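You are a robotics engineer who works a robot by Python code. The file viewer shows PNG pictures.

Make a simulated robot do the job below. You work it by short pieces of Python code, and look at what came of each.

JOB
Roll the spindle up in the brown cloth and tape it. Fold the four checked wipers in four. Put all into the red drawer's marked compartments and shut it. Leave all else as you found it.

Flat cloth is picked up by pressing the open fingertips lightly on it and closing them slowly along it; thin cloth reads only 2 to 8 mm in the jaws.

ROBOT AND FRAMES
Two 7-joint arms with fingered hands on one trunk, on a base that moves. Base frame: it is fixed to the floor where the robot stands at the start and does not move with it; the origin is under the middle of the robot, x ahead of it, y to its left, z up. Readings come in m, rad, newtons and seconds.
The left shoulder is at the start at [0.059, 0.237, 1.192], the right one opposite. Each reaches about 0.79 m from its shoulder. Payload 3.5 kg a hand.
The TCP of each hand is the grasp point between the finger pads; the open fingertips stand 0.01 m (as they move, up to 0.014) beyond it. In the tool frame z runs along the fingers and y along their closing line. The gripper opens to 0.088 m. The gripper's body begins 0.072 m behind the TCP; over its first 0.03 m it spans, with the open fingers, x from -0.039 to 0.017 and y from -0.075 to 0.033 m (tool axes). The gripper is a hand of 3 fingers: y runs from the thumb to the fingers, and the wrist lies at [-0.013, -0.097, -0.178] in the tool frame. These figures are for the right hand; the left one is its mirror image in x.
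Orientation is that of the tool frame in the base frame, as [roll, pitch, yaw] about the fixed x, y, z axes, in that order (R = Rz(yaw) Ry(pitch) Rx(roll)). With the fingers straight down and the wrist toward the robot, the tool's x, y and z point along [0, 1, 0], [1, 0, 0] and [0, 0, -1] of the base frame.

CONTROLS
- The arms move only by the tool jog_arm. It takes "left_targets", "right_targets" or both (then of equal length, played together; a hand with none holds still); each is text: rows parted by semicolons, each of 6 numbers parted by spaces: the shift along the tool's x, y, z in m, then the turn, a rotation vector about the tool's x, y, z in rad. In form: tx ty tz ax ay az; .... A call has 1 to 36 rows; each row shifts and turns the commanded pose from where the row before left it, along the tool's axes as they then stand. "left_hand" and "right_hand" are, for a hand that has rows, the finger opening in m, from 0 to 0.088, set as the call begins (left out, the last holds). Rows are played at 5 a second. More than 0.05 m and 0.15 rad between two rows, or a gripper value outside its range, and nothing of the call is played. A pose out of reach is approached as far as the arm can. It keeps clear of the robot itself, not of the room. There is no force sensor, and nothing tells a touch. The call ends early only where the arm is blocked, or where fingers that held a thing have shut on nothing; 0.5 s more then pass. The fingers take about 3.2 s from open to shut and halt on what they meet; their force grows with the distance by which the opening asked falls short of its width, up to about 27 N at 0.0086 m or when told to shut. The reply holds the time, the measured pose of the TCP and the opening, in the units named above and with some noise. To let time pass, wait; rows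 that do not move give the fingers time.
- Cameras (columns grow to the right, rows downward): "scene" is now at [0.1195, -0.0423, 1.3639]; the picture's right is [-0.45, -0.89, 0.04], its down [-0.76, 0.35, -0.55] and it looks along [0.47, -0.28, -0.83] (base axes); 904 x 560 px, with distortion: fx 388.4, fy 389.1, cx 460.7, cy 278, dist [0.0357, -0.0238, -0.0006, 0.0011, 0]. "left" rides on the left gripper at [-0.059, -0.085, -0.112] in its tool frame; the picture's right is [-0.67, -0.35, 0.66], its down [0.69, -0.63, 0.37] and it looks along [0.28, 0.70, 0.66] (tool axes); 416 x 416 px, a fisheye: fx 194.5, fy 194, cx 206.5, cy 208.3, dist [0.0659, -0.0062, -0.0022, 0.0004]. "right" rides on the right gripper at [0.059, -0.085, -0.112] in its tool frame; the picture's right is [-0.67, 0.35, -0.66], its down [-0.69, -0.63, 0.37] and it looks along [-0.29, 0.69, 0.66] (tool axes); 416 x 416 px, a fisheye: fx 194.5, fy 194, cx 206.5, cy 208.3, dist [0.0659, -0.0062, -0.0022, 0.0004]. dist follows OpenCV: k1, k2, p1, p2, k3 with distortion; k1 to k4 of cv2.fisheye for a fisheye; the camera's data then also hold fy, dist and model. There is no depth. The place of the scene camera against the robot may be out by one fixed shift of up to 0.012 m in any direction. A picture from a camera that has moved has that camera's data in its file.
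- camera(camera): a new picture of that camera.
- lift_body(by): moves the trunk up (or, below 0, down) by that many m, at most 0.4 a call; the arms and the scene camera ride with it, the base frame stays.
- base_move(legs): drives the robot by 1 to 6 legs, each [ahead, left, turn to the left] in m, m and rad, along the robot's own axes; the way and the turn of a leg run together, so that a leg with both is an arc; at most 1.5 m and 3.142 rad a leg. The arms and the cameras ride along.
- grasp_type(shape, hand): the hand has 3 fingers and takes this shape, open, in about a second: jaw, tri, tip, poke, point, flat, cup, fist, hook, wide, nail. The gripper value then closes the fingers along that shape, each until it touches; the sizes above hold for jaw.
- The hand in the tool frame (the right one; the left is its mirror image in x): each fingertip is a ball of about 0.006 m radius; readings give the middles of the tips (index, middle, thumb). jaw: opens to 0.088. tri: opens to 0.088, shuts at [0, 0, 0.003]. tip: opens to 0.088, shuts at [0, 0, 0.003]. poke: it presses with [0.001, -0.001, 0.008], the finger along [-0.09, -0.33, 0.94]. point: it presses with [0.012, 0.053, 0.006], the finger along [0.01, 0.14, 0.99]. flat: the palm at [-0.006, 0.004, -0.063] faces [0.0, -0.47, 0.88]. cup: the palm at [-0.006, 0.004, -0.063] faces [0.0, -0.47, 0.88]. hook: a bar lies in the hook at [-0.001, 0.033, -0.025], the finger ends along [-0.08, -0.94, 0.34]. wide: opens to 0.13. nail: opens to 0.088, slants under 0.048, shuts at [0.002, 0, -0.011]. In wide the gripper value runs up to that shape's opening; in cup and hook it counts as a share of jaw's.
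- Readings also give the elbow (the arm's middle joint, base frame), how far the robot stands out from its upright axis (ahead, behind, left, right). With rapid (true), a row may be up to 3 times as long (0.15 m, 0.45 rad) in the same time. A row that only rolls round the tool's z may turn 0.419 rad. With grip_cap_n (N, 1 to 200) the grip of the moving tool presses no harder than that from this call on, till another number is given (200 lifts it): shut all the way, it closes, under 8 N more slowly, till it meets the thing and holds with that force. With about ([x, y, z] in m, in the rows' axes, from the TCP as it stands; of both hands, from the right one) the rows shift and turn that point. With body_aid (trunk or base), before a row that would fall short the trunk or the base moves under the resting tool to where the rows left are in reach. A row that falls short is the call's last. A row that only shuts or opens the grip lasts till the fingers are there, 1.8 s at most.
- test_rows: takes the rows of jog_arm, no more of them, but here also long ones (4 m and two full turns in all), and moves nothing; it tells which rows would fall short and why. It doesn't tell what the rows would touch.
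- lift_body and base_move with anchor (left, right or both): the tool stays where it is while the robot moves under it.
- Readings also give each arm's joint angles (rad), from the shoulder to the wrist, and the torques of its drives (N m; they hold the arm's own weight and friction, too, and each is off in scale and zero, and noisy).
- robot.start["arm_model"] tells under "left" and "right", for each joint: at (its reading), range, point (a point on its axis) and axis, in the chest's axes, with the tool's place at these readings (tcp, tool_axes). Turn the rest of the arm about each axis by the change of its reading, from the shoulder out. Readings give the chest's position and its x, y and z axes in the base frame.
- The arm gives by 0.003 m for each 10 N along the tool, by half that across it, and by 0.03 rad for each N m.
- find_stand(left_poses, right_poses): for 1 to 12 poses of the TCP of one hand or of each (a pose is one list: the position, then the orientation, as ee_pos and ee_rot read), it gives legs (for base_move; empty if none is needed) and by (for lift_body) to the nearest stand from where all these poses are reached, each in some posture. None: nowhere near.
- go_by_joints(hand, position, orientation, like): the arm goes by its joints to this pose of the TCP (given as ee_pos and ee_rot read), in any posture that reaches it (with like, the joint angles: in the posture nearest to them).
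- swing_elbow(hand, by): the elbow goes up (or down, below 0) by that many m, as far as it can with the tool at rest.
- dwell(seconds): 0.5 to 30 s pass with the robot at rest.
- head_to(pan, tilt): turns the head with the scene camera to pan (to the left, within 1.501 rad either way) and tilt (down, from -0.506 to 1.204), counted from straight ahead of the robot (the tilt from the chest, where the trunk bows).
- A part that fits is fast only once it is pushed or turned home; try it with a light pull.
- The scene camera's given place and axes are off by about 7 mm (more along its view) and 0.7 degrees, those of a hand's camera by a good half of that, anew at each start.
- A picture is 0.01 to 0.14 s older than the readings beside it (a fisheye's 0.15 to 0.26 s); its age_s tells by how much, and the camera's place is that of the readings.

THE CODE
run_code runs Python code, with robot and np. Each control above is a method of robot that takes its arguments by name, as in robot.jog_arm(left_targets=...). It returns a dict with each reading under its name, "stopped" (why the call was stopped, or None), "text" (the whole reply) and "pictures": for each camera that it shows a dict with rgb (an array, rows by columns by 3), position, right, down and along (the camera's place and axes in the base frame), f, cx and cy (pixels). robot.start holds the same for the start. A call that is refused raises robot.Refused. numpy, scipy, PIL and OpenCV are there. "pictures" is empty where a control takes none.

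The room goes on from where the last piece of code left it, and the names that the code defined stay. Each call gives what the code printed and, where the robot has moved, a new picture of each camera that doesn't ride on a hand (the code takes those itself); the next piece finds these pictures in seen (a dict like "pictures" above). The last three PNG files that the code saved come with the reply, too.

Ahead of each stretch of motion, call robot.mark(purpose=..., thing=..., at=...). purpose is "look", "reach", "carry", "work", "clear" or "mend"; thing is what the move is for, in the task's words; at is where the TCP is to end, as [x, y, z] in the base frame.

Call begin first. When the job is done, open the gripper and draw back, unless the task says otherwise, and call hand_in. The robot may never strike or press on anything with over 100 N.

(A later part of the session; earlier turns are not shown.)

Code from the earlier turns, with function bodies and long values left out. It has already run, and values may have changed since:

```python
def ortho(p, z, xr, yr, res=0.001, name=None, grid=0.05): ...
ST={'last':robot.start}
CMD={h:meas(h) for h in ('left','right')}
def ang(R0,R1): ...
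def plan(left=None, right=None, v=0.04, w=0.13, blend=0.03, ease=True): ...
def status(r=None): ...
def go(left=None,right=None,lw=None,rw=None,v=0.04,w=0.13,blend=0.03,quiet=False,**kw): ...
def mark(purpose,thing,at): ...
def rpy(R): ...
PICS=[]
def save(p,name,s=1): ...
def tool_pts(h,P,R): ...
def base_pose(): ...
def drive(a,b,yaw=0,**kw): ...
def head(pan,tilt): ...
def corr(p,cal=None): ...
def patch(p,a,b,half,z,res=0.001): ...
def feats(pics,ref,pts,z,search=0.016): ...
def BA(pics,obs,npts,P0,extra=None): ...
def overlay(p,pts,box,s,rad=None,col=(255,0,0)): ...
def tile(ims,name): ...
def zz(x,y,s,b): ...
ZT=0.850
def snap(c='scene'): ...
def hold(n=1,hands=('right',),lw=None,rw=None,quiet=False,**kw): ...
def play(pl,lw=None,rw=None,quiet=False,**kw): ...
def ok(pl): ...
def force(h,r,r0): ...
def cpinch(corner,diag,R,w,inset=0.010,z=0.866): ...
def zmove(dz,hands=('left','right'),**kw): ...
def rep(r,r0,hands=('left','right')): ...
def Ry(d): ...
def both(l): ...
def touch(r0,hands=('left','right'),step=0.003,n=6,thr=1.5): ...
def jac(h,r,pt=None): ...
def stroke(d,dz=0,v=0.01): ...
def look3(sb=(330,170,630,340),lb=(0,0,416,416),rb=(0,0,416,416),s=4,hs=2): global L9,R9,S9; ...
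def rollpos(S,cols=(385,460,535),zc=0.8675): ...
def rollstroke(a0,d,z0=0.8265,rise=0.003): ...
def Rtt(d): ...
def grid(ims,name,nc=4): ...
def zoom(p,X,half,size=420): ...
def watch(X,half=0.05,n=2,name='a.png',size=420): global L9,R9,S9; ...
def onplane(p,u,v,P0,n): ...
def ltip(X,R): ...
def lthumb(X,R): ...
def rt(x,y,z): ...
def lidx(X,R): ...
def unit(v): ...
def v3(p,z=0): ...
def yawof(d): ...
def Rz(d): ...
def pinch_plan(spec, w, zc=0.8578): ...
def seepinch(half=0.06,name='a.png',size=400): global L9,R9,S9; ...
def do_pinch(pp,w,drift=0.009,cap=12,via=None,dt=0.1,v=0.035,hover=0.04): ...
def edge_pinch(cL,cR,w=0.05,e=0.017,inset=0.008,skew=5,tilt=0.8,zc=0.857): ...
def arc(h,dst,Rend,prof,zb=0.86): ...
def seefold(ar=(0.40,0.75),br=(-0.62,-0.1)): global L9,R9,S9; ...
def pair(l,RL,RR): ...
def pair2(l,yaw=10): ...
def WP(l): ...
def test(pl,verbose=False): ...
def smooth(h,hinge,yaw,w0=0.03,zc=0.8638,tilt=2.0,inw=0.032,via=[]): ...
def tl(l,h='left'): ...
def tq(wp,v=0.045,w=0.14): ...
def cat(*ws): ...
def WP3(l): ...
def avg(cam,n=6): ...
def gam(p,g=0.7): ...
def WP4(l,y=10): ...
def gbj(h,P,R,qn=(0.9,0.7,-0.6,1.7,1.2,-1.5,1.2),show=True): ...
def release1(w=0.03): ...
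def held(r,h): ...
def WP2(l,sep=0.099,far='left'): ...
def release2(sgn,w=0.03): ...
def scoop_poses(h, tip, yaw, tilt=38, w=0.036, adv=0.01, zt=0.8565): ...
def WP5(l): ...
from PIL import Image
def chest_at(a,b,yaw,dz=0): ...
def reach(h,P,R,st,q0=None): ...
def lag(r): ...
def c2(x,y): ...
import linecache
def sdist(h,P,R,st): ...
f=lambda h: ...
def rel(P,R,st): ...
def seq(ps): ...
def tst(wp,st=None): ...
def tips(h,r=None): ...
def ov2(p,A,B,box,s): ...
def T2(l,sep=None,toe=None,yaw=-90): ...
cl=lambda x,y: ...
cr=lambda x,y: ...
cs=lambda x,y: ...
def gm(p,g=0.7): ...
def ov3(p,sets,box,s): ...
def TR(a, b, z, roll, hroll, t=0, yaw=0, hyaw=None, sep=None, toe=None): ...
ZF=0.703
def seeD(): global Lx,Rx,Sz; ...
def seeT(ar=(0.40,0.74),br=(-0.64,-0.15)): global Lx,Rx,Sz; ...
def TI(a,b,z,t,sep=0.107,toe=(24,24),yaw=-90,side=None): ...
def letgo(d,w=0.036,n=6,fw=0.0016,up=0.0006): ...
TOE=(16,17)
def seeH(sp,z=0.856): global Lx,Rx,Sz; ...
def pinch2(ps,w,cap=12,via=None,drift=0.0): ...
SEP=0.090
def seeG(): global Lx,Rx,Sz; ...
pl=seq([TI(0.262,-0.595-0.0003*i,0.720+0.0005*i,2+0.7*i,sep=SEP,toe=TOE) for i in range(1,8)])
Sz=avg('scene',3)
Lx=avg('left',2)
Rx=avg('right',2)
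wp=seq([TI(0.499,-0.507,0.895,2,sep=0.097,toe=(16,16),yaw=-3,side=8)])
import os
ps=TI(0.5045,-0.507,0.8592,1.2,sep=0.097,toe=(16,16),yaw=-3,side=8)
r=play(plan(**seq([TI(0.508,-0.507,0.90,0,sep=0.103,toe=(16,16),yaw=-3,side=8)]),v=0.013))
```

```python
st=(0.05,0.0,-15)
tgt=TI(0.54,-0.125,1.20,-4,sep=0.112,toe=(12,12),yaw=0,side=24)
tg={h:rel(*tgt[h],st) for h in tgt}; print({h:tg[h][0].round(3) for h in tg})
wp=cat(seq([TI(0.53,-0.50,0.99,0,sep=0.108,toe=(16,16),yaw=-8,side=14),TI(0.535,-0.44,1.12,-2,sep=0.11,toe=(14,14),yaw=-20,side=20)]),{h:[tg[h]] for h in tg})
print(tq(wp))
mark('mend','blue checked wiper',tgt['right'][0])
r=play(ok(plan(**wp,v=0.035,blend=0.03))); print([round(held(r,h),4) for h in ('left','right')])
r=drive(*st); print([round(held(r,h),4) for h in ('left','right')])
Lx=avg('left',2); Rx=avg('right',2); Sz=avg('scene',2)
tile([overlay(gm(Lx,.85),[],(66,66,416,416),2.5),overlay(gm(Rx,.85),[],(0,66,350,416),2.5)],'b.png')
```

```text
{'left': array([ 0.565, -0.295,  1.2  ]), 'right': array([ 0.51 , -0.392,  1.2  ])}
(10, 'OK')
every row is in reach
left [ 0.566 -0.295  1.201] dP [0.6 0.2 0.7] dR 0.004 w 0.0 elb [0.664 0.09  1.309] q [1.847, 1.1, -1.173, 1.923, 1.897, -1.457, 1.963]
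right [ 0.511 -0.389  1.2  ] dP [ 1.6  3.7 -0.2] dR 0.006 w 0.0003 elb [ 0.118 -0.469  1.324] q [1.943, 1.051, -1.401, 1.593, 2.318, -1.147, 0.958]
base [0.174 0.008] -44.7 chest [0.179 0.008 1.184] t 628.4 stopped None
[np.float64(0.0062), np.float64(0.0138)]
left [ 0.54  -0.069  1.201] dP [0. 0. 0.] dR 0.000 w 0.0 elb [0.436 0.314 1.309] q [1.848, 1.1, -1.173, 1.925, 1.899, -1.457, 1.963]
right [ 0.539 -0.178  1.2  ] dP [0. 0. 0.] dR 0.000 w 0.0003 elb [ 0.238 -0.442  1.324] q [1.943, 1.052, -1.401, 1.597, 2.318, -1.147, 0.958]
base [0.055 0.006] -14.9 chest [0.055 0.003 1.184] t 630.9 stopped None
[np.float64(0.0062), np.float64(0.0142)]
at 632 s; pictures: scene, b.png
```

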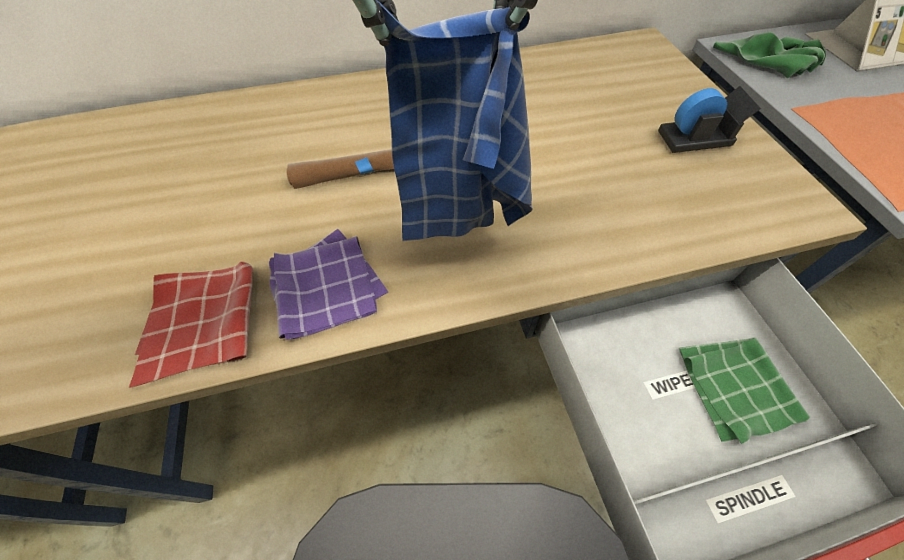

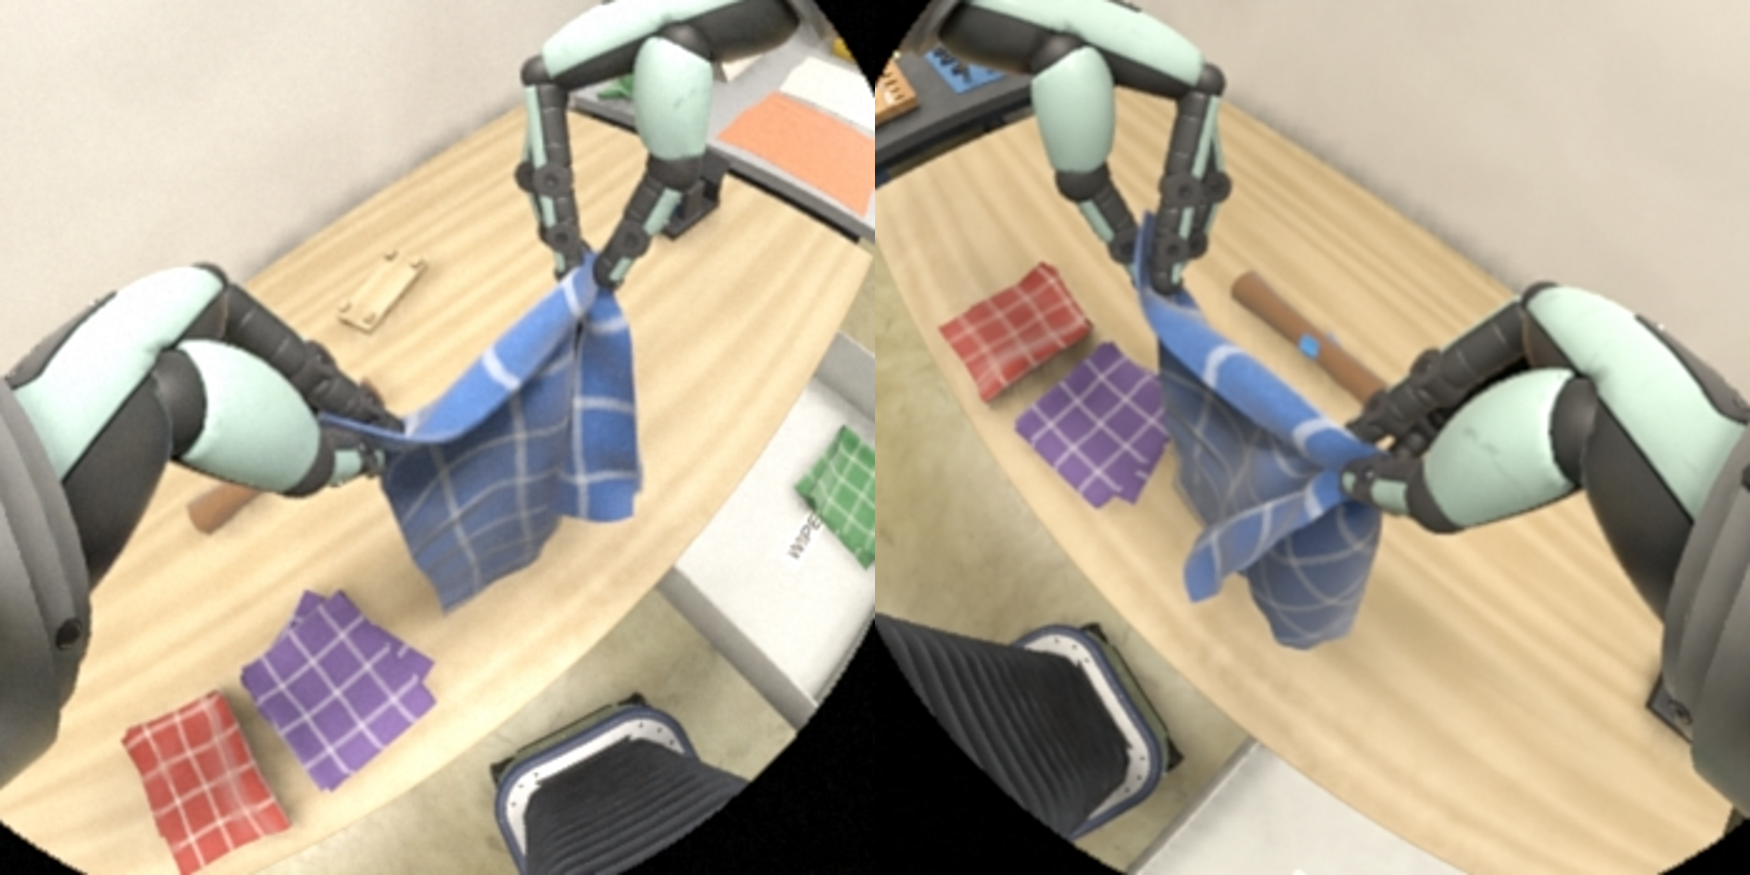

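```python
def T3(l,b,sep,toe=(12,12),yaw=0): return seq([TI(a,b,z,t,sep=sep,toe=toe,yaw=yaw,side=s) for a,z,t,s in l])
wp=T3([(0.385,1.185,-20,24),(0.39,0.94,-26,22),(0.44,0.876,-28,20),(0.60,0.873,-14,18),(0.722,0.870,-2,16)],-0.115,0.116)
print(tq(wp))
mark('mend','blue checked wiper',[0.722,-0.173,0.87])
r=play(ok(plan(**wp,v=[0.04,0.04,0.022,0.025,0.025],blend=0.03))); print([round(held(r,h),4) for h in ('left','right')])
seeT((0.38,0.82),(-0.34,0.10))
```

```text
(18, 'right hand would fall short: row 17, 18 (row 17: the arm is stretched; short by 0.013 m and 0.017 rad; the las')
right hand would fall short: row 25, 26 (row 25: the arm is stretched; short by 0.025 m and 0.052 rad; the last pose is in reach with the trunk moved by -0.15 m; with body_aid the robot looks for a place from which the rows are in reach)
Traceback (most recent call last):
  File "code219", line 5, in <module>
    r=play(ok(plan(**wp,v=[0.04,0.04,0.022,0.025,0.025],blend=0.03))); print([round(held(r,h),4) for h in ('left','right')])
           ~~^^^^^^^^^^^^^^^^^^^^^^^^^^^^^^^^^^^^^^^^^^^^^^^^^^^^^^^
  File "code19", line 19, in ok
    if 'every row is in reach' not in r['text']: raise RuntimeError('not in reach')
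                                                 ^^^^^^^^^^^^^^^^^^^^^^^^^^^^^^^^^^
RuntimeError: not in reach
at 633 s; pictures: scene
```

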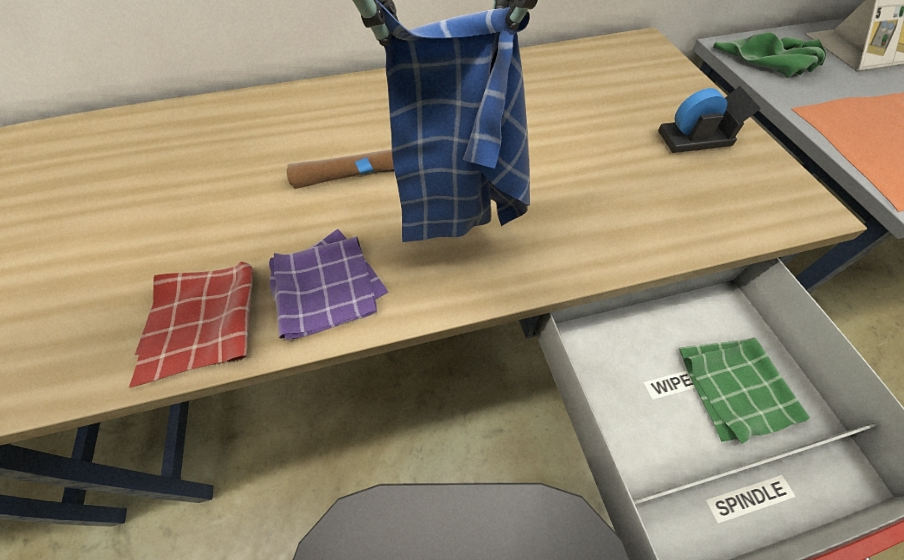

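```python
wp=T3([(0.385,1.185,-20,24),(0.39,0.94,-26,22),(0.44,0.876,-28,20),(0.60,0.873,-10,18),(0.722,0.870,13,16)],-0.115,0.116)
r=play(ok(plan(**wp,v=[0.04,0.04,0.022,0.025,0.025],blend=0.03))); print([round(held(r,h),4) for h in ('left','right')])
seeT((0.38,0.82),(-0.34,0.10))
```

```text
every row is in reach
left [ 0.722 -0.059  0.87 ] dP [ 0.1 -1.8  0.3] dR 0.009 w 0.0 elb [0.461 0.254 1.114] q [1.262, 0.703, -1.396, 1.297, 0.724, -0.787, 1.721]
right [ 0.724 -0.17   0.868] dP [ 1.6  3.2 -1.6] dR 0.005 w 0.0003 elb [ 0.331 -0.294  1.098] q [1.347, 0.258, -1.248, 0.534, 1.859, -0.51, -0.014]
base [0.055 0.006] -14.9 chest [0.057 0.003 1.185] t 638.8 stopped None
[np.float64(0.0068), np.float64(0.0134)]
at 639 s; pictures: scene, b.png, c.png
```

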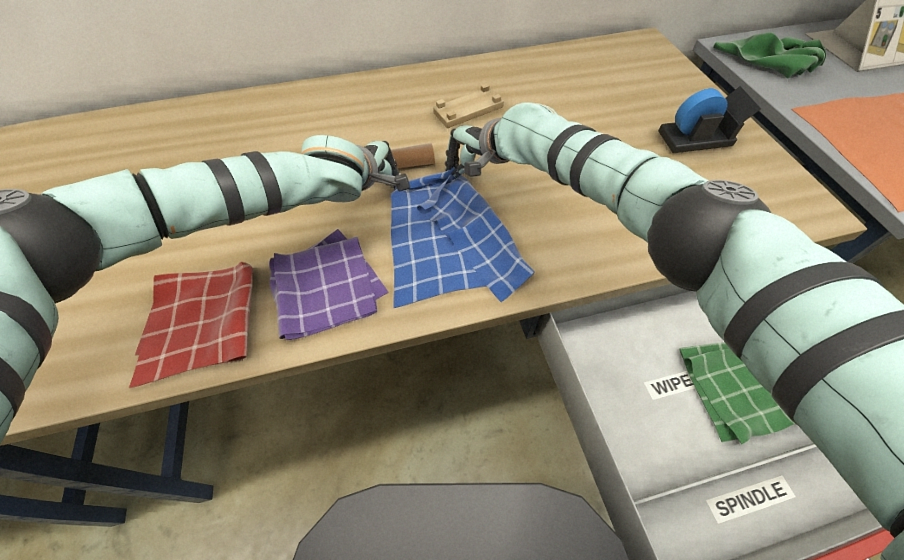

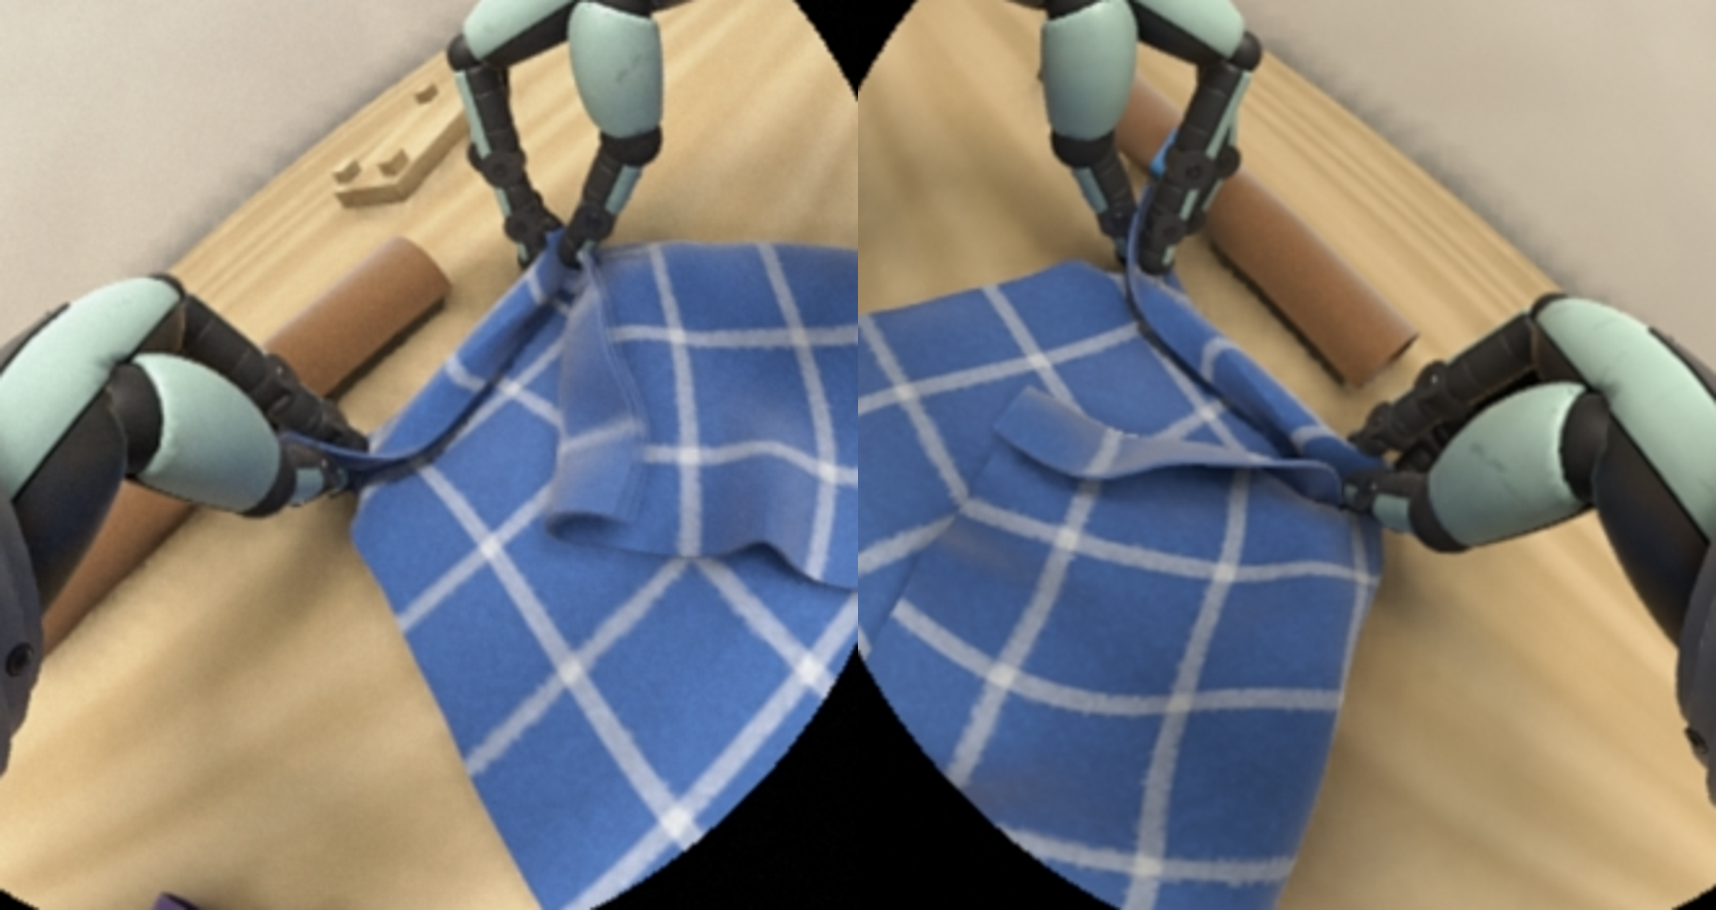

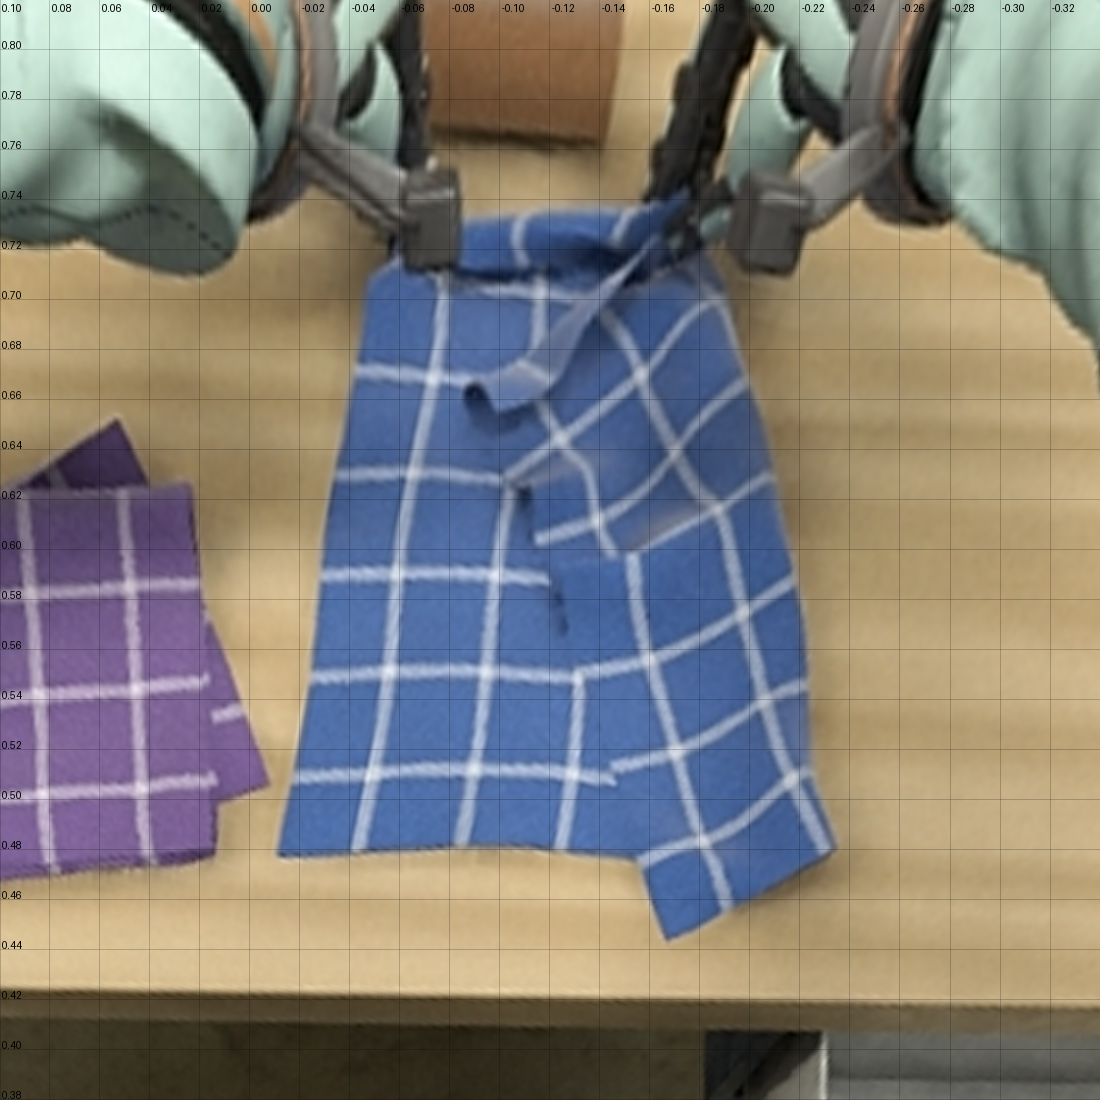

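```python
ims=[]
for i,br in [(295,(-0.30,0.10)),(314,(0.14,0.54))]:
    ortho(corr(PICS[i]),ZT+.002,(0.41,0.83),br,0.00047,'t.png',0.02); ims.append(Image.open('t.png').copy())
tile(ims,'a.png')
grid([overlay(gm(corr(PICS[i]),.85),[],(60,100,356,356),2.0) for i in (297,318,321,298,319,322)],'c.png',3)
ortho(Sz,ZT+.006,(0.42,0.68),(-0.03,0.38),0.00025,'b.png',0.02);
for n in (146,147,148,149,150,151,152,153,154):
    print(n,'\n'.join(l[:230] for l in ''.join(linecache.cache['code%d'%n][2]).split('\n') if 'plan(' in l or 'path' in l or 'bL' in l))
```

```text
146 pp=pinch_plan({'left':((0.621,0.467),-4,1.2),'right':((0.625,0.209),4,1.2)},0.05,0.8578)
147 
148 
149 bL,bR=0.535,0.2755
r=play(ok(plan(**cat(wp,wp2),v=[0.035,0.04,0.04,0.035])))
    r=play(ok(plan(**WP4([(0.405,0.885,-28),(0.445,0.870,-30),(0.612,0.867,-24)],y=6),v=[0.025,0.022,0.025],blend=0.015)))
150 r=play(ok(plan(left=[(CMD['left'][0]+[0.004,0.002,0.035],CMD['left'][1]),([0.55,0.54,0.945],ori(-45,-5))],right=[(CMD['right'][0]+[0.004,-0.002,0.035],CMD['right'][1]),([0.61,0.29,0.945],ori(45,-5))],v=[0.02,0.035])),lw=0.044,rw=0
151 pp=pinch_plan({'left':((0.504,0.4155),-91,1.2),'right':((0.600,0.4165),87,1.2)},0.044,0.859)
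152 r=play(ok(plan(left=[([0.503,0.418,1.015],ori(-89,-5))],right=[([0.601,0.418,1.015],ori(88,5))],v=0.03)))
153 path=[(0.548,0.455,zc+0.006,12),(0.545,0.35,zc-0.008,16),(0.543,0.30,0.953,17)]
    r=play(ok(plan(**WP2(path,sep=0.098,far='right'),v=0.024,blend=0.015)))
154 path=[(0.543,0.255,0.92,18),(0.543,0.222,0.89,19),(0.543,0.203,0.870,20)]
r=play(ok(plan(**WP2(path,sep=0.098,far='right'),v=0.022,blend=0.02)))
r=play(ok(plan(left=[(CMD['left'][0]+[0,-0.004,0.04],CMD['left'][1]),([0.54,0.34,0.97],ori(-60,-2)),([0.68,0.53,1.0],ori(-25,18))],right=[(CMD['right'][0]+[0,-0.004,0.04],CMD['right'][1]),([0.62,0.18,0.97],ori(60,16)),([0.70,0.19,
at 639 s; pictures: a.png, c.png, b.png
```

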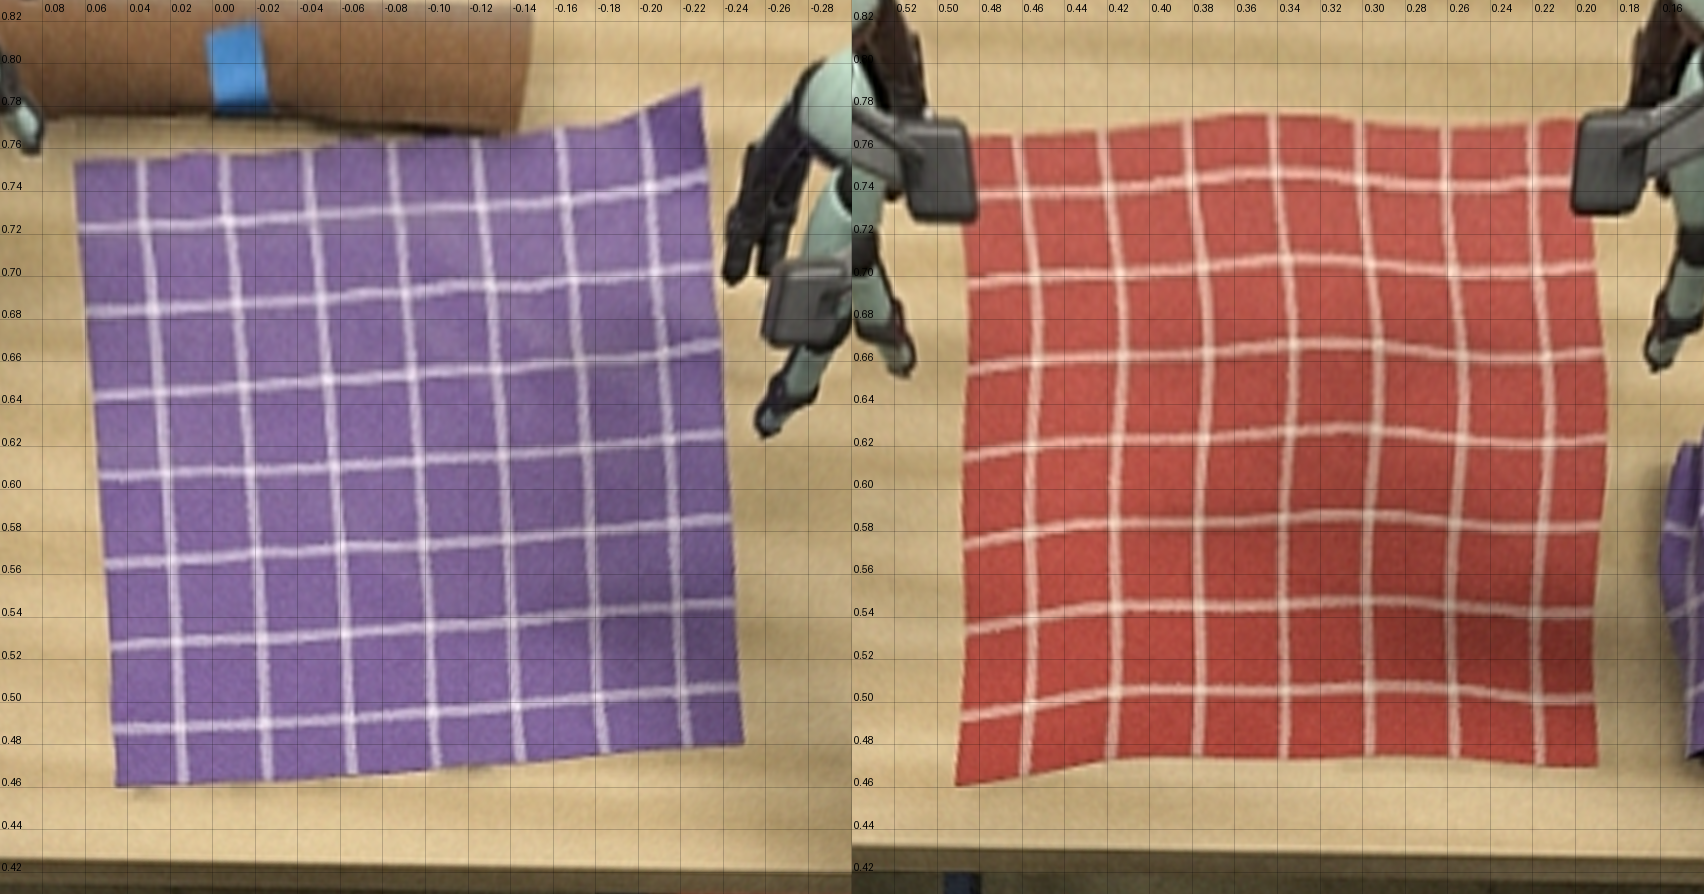

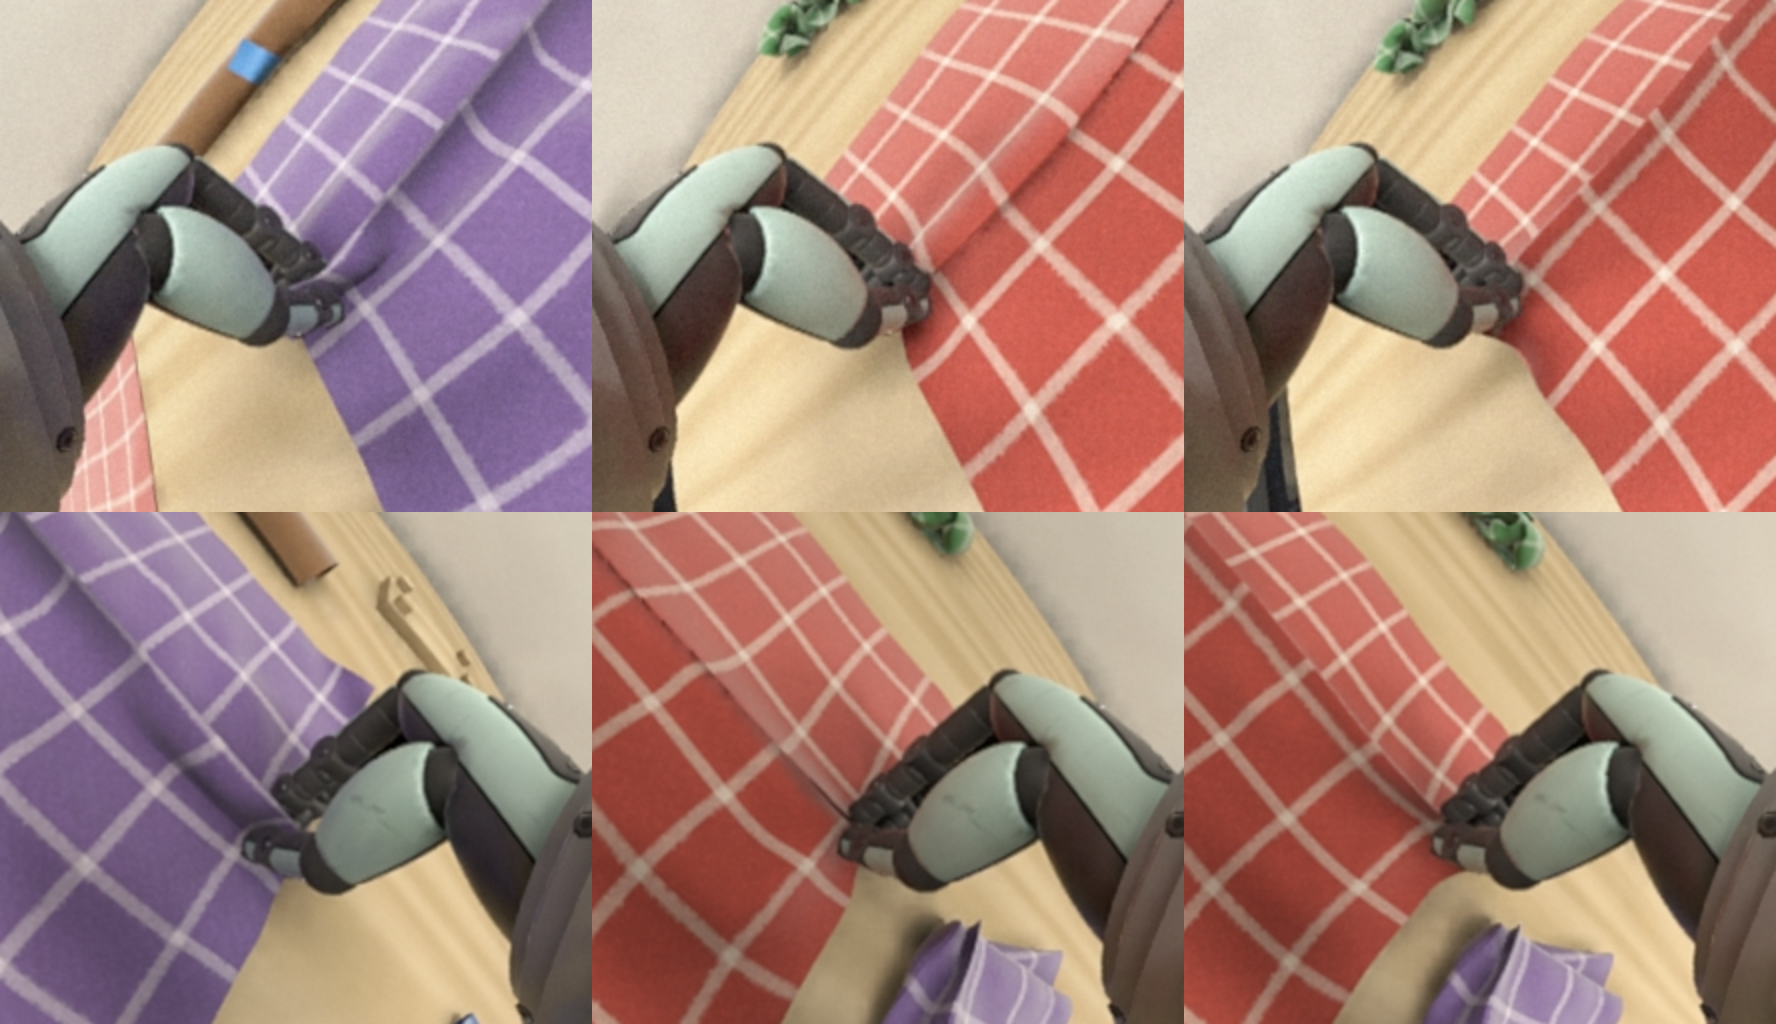

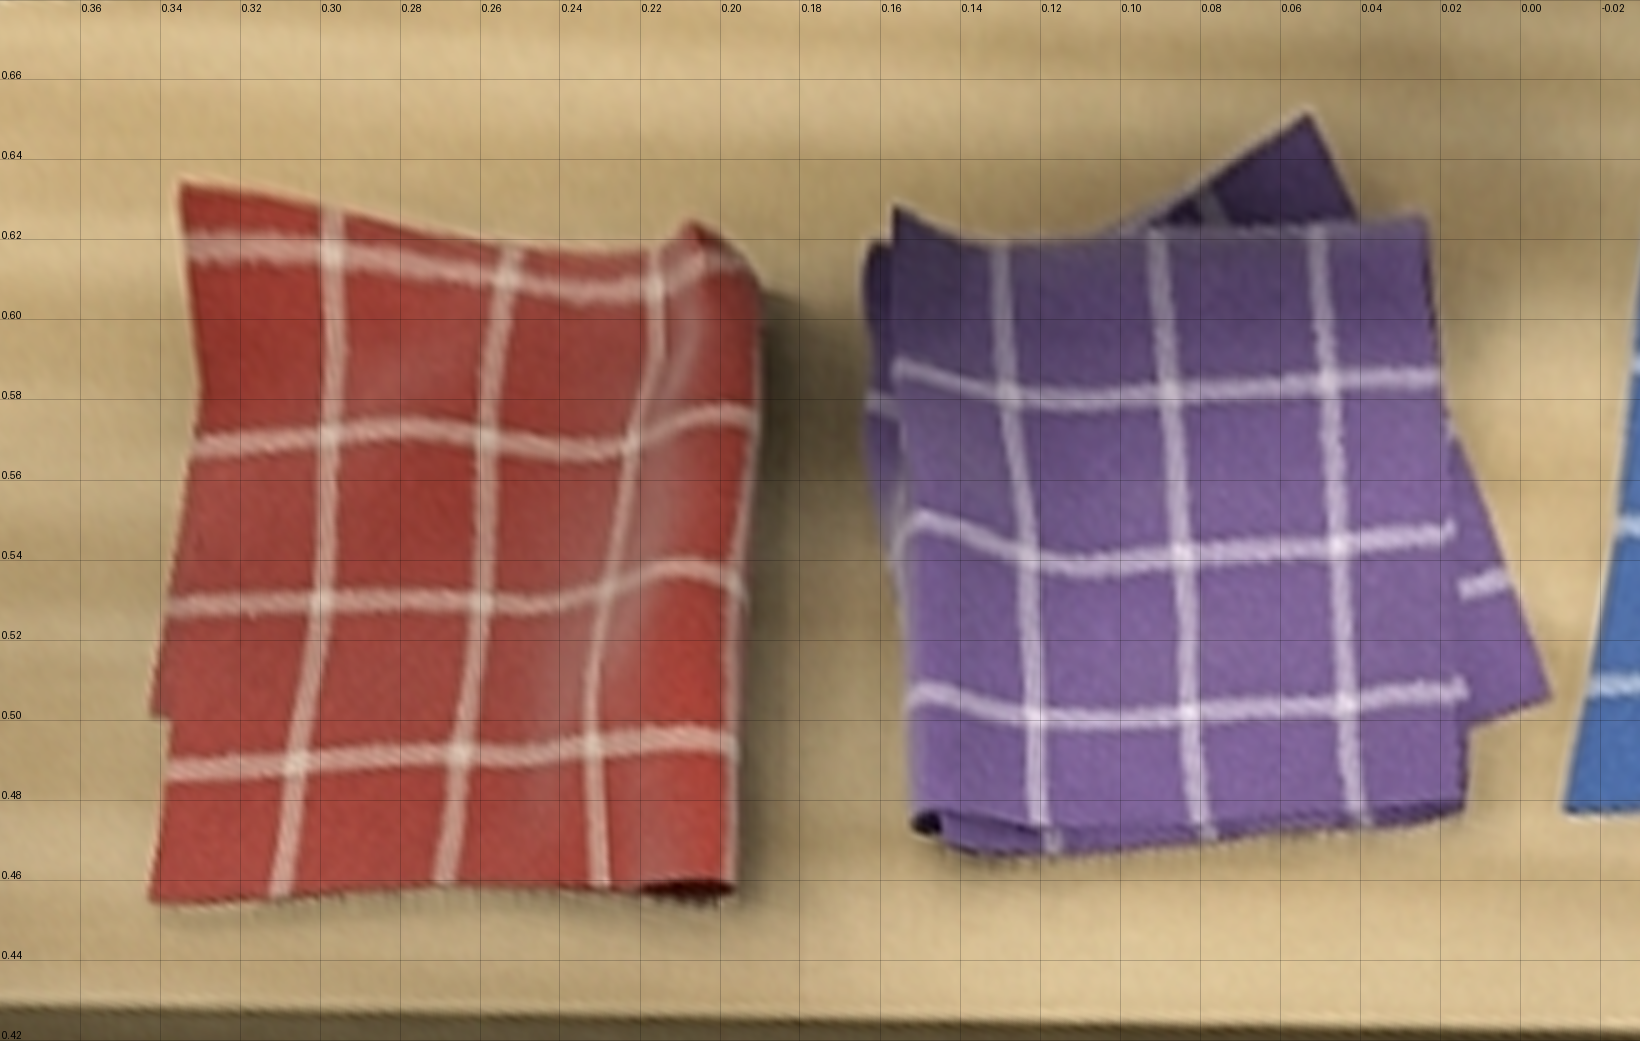

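```python
mark('clear','blue checked wiper',[0.70,-0.18,0.92])
pl={h:[(CMD[h][0]+[-0.001*i,s*0.001*i,0.0015*i],CMD[h][1]) for i in range(1,5)] for h,s in (('left',1),('right',-1))}
play(pl,lw=0.024,rw=0.024,quiet=True)
SIDE=10; TOE=(16,17)
st=(0.10,0.01,45)
tgt=TI(0.548,0.125,0.965,0,sep=0.11,toe=TOE,yaw=84)
tg={h:rel(*tgt[h],st) for h in tgt}; print({h:tg[h][0].round(3) for h in tg})
up={h:[(CMD[h][0]+[-0.006,s*0.004,0.04],CMD[h][1])] for h,s in (('left',1),('right',-1))}
wp=cat(up,{h:[tg[h]] for h in tg})
print(tq(wp))
fin=seq([TI(0.549,0.138,0.897,-2,sep=0.088,toe=TOE,yaw=88),TI(0.549,0.138,0.86,-3,sep=0.088,toe=TOE,yaw=88),TI(0.549,0.10,1.0,0,sep=0.092,toe=TOE,yaw=80)])
fin={h:[rel(*x,st) for x in fin[h]] for h in fin}
print(tq(cat(wp,fin)))
mark('reach','purple checked wiper',[0.593,0.138,0.86])
r=play(ok(plan(**wp,v=[0.018,0.045],blend=0.02)),lw=0.04,rw=0.04)
r=drive(*st)
```

```text
{'left': array([ 0.357, -0.273,  0.965]), 'right': array([ 0.401, -0.374,  0.965])}
(12, 'left hand would fall short: row 12 (row 12: joint 6, 7 at its end (1 is at the shoulder); short by 0.02 m and ')
(17, "left hand would fall short: row 11, 16, 17 (row 11: the arm would meet the robot's body; short by 0.007 m and ")
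left hand would fall short: row 13 (row 13: joint 6, 7 at its end (1 is at the shoulder); short by 0.019 m and 0.017 rad; the last pose is in reach with the trunk moved by 0.1 m; with body_aid the robot looks for a place from which the rows are in reach)
Traceback (most recent call last):
  File "code222", line 15, in <module>
    r=play(ok(plan(**wp,v=[0.018,0.045],blend=0.02)),lw=0.04,rw=0.04)
           ~~^^^^^^^^^^^^^^^^^^^^^^^^^^^^^^^^^^^^^^^
  File "code19", line 19, in ok
    if 'every row is in reach' not in r['text']: raise RuntimeError('not in reach')
                                                 ^^^^^^^^^^^^^^^^^^^^^^^^^^^^^^^^^^
RuntimeError: not in reach
at 641 s; pictures: scene
```

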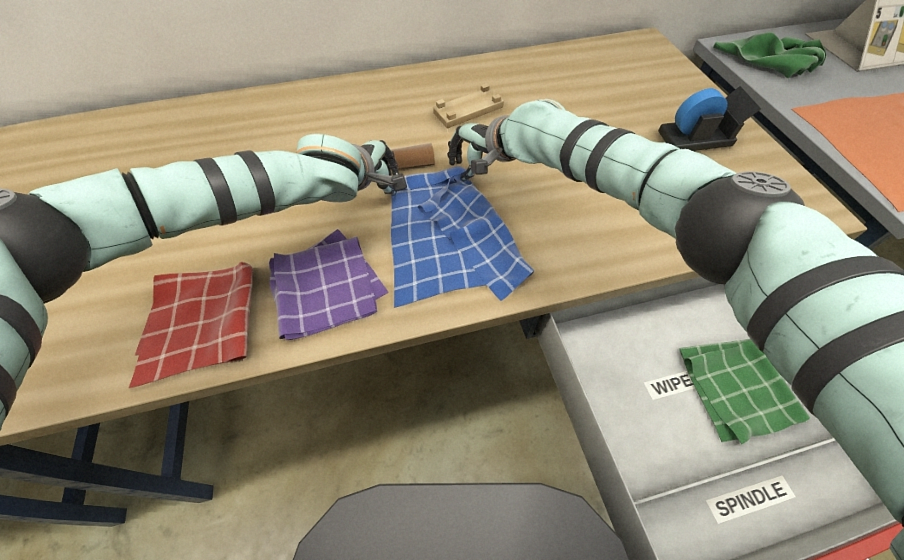

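```python
def rl(wp,st): return {h:[rel(*x,st) for x in wp[h]] for h in wp}
up={h:[(CMD[h][0]+[-0.006,s*0.004,0.04],CMD[h][1])] for h,s in (('left',1),('right',-1))}
for st in [(0.05,0.0,45),(0.10,0.0,55),(0.15,-0.01,65),(0.05,0.0,55),(0.0,0.0,40),(0.10,0.0,68)]:
  for toe in [(16,17),(24,9)]:
    w=seq([TI(0.548,0.13,0.95,0,sep=0.10,toe=toe,yaw=84),TI(0.549,0.138,0.897,-2,sep=0.088,toe=toe,yaw=88),TI(0.549,0.138,0.86,-3,sep=0.088,toe=toe,yaw=88),TI(0.55,0.14,0.93,0,sep=0.092,toe=toe,yaw=84),TI(0.56,0.14,1.0,0,sep=0.092,toe=toe,yaw=72)])
    print(st,toe,tq(cat(up,rl(w,st))),[round(float(sdist(h,*w[h][2],st)),3) for h in w])
```

```text
(0.05, 0.0, 45) (16, 17) (16, "left hand would fall short: row 12 (row 12: the arm would meet the robot's body; short by 0.032 m and 0.035 ra") [0.548, 0.493]
(0.05, 0.0, 45) (24, 9) (16, 'OK') [0.536, 0.479]
(0.1, 0.0, 55) (16, 17) (17, "left hand would fall short: row 12 (row 12: the arm would meet the robot's body; short by 0.021 m and 0.017 ra") [0.528, 0.416]
(0.1, 0.0, 55) (24, 9) (17, "left hand would fall short: row 13 (row 13: the arm would meet the robot's body; short by 0.03 m and 0.035 rad") [0.516, 0.402]
(0.15, -0.01, 65) (16, 17) (18, "left hand would fall short: row 13, 14 (row 13: the arm would meet the robot's body; short by 0.021 m and 0.01") [0.501, 0.35]
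(0.15, -0.01, 65) (24, 9) (18, "left hand would fall short: row 13 (row 13: the arm would meet the robot's body; short by 0.009 m and 0.0 rad;") [0.49, 0.336]
(0.05, 0.0, 55) (16, 17) (18, "left hand would fall short: row 12, 13, 14 (row 12: the arm would meet the robot's body; short by 0.021 m and ") [0.575, 0.459]
(0.05, 0.0, 55) (24, 9) (18, "left hand would fall short: row 12, 13, 14 (row 12: the arm would meet the robot's body; short by 0.009 m and ") [0.563, 0.445]
(0.0, 0.0, 40) (16, 17) (15, "left hand would fall short: row 10, 11 (row 10: the arm would meet the robot's body; short by 0.01 m and 0.017") [0.58, 0.555]
(0.0, 0.0, 40) (24, 9) (15, "left hand would fall short: row 11 (row 11: the arm would meet the robot's body; short by 0.02 m and 0.035 rad") [0.567, 0.54]
(0.1, 0.0, 68) (16, 17) (19, "left hand would fall short: row 13, 14, 15 (row 13: the arm would meet the robot's body; short by 0.044 m and ") [0.556, 0.38]
(0.1, 0.0, 68) (24, 9) (19, "left hand would fall short: row 13, 14, 15 (row 13: the arm would meet the robot's body; short by 0.022 m and ") [0.545, 0.366]
at 641 s; pictures: scene
```

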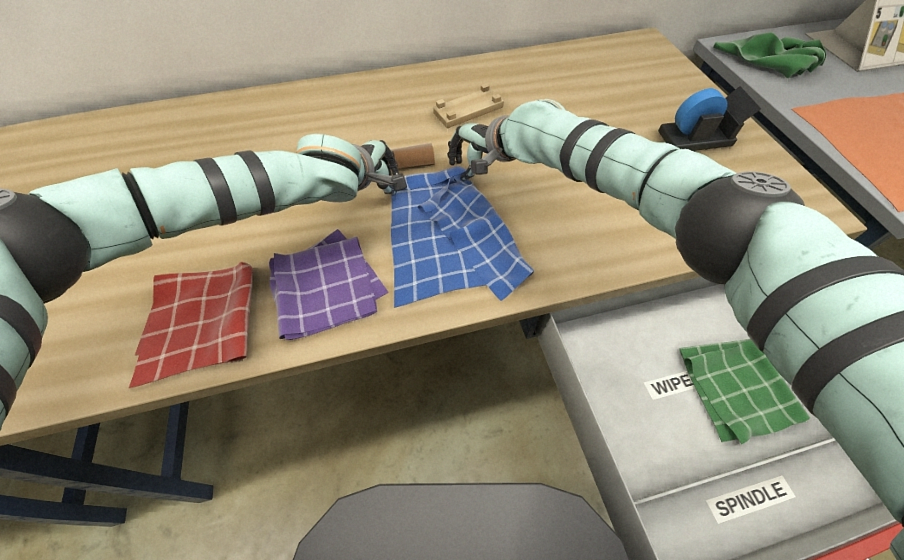

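```python
for st in [(0.05,0.0,45),(0.05,0.0,36),(0.08,0.0,30),(0.09,0.0,38),(0.05,0.0,25)]:
  for toe in [(16,17),(24,9)]:
    w=seq([TI(0.552,0.135,0.935,0,sep=0.10,toe=toe,yaw=82),TI(0.549,0.138,0.897,-2,sep=0.088,toe=toe,yaw=88),TI(0.549,0.138,0.86,-3,sep=0.088,toe=toe,yaw=88),TI(0.55,0.14,0.93,0,sep=0.092,toe=toe,yaw=84),TI(0.555,0.14,0.995,0,sep=0.092,toe=toe,yaw=68)])
    ww=cat(up,rl(w,st)); pl=plan(**ww,v=0.045,w=0.14); q=np.array(ST['last']['left_joint angles'])
    qq=reach('left',*w['left'][1],st,np.array([1.6,0.1,-1.6,1.1,1.4,-1.6,2.4]))[0]
    print(st,toe,tq(ww),qq.round(2))
```

```text
(0.05, 0.0, 45) (16, 17) (16, "left hand would fall short: row 12 (row 12: the arm would meet the robot's body; short by 0.03 m and 0.052 rad") [ 1.7  -0.24 -1.56  1.04  1.54 -1.8   2.82]
(0.05, 0.0, 45) (24, 9) (16, 'OK') [ 1.68 -0.18 -1.56  1.13  1.45 -1.72  2.71]
(0.05, 0.0, 36) (16, 17) (14, 'OK') [ 1.46 -0.06 -1.35  1.24  1.43 -2.14  2.99]
(0.05, 0.0, 36) (24, 9) (14, 'OK') [ 1.68  0.01 -1.62  1.32  1.52 -1.78  2.89]
(0.08, 0.0, 30) (16, 17) (13, 'OK') [ 0.9  -0.14 -0.87  1.5   1.08 -2.76  2.99]
(0.08, 0.0, 30) (24, 9) (13, 'OK') [ 1.08  0.05 -1.08  1.58  1.27 -2.54  2.99]
(0.09, 0.0, 38) (16, 17) (15, 'OK') [ 1.06 -0.16 -1.04  1.42  1.18 -2.58  2.99]
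(0.09, 0.0, 38) (24, 9) (14, 'OK') [ 1.44  0.03 -1.4   1.5   1.42 -2.14  2.99]
(0.05, 0.0, 25) (16, 17) (13, 'OK') [ 0.95 -0.08 -0.83  1.45  1.09 -2.7   2.99]
(0.05, 0.0, 25) (24, 9) (12, 'OK') [ 1.15  0.13 -1.09  1.53  1.3  -2.45  2.99]
at 641 s; pictures: scene
```

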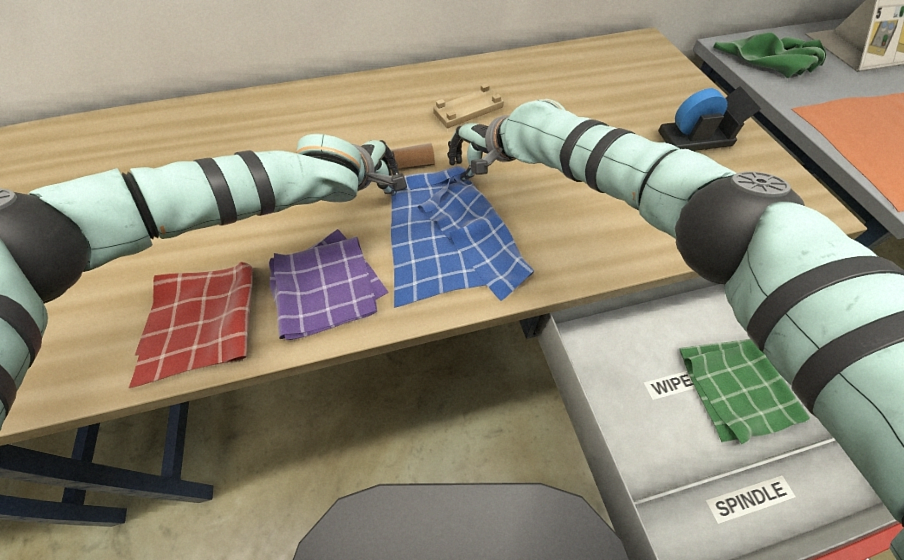

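```python
st=(0.052,0.004,38); TOE=(22,11)
w=cat(up,rl(seq([TI(0.565,0.125,0.95,0,sep=0.105,toe=TOE,yaw=70)]),st))
r=play(ok(plan(**w,v=[0.018,0.045],blend=0.02)),lw=0.04,rw=0.04,quiet=True)
r=drive(*st)
Sz=avg('scene',2)
w=seq([TI(0.549,0.138,0.90,-2,sep=0.088,toe=TOE,yaw=88)])
r=play(ok(plan(**w,v=0.03)))
seeH([np.array([a,0.152,0.856]) for a in (0.47,0.495,0.52,0.545,0.57,0.595,0.62)])
```

```text
every row is in reach
left [0.514 0.145 0.95 ] dP [0. 0. 0.] dR 0.000 w 0.0398 elb [0.233 0.325 1.145] q [1.564, 0.07, -1.333, 1.433, 1.335, -1.887, 2.525]
right [0.612 0.108 0.949] dP [0. 0. 0.] dR 0.000 w 0.0398 elb [ 0.527 -0.249  1.202] q [1.229, 1.372, -1.307, 1.712, 2.159, -0.812, -0.075]
base [ 0.049 -0.   ] 37.9 chest [0.054 0.002 1.184] t 647.6 stopped None
every row is in reach
left [0.505 0.14  0.9  ] dP [-0.4 -0.   0.3] dR 0.001 w 0.0398 elb [0.242 0.291 1.133] q [1.564, -0.047, -1.447, 1.278, 1.443, -1.96, 2.882]
right [0.593 0.136 0.9  ] dP [-0.2 -0.2  0. ] dR 0.004 w 0.0398 elb [ 0.538 -0.201  1.158] q [1.171, 1.157, -1.264, 1.511, 2.304, -1.007, -0.391]
base [ 0.049 -0.   ] 37.8 chest [0.054 0.002 1.183] t 648.9 stopped None
tips [[0.52, 0.161], [0.507, 0.167], [0.494, 0.115], [0.582, 0.161], [0.598, 0.162], [0.597, 0.11]]
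at 649 s; pictures: scene, b.png
```

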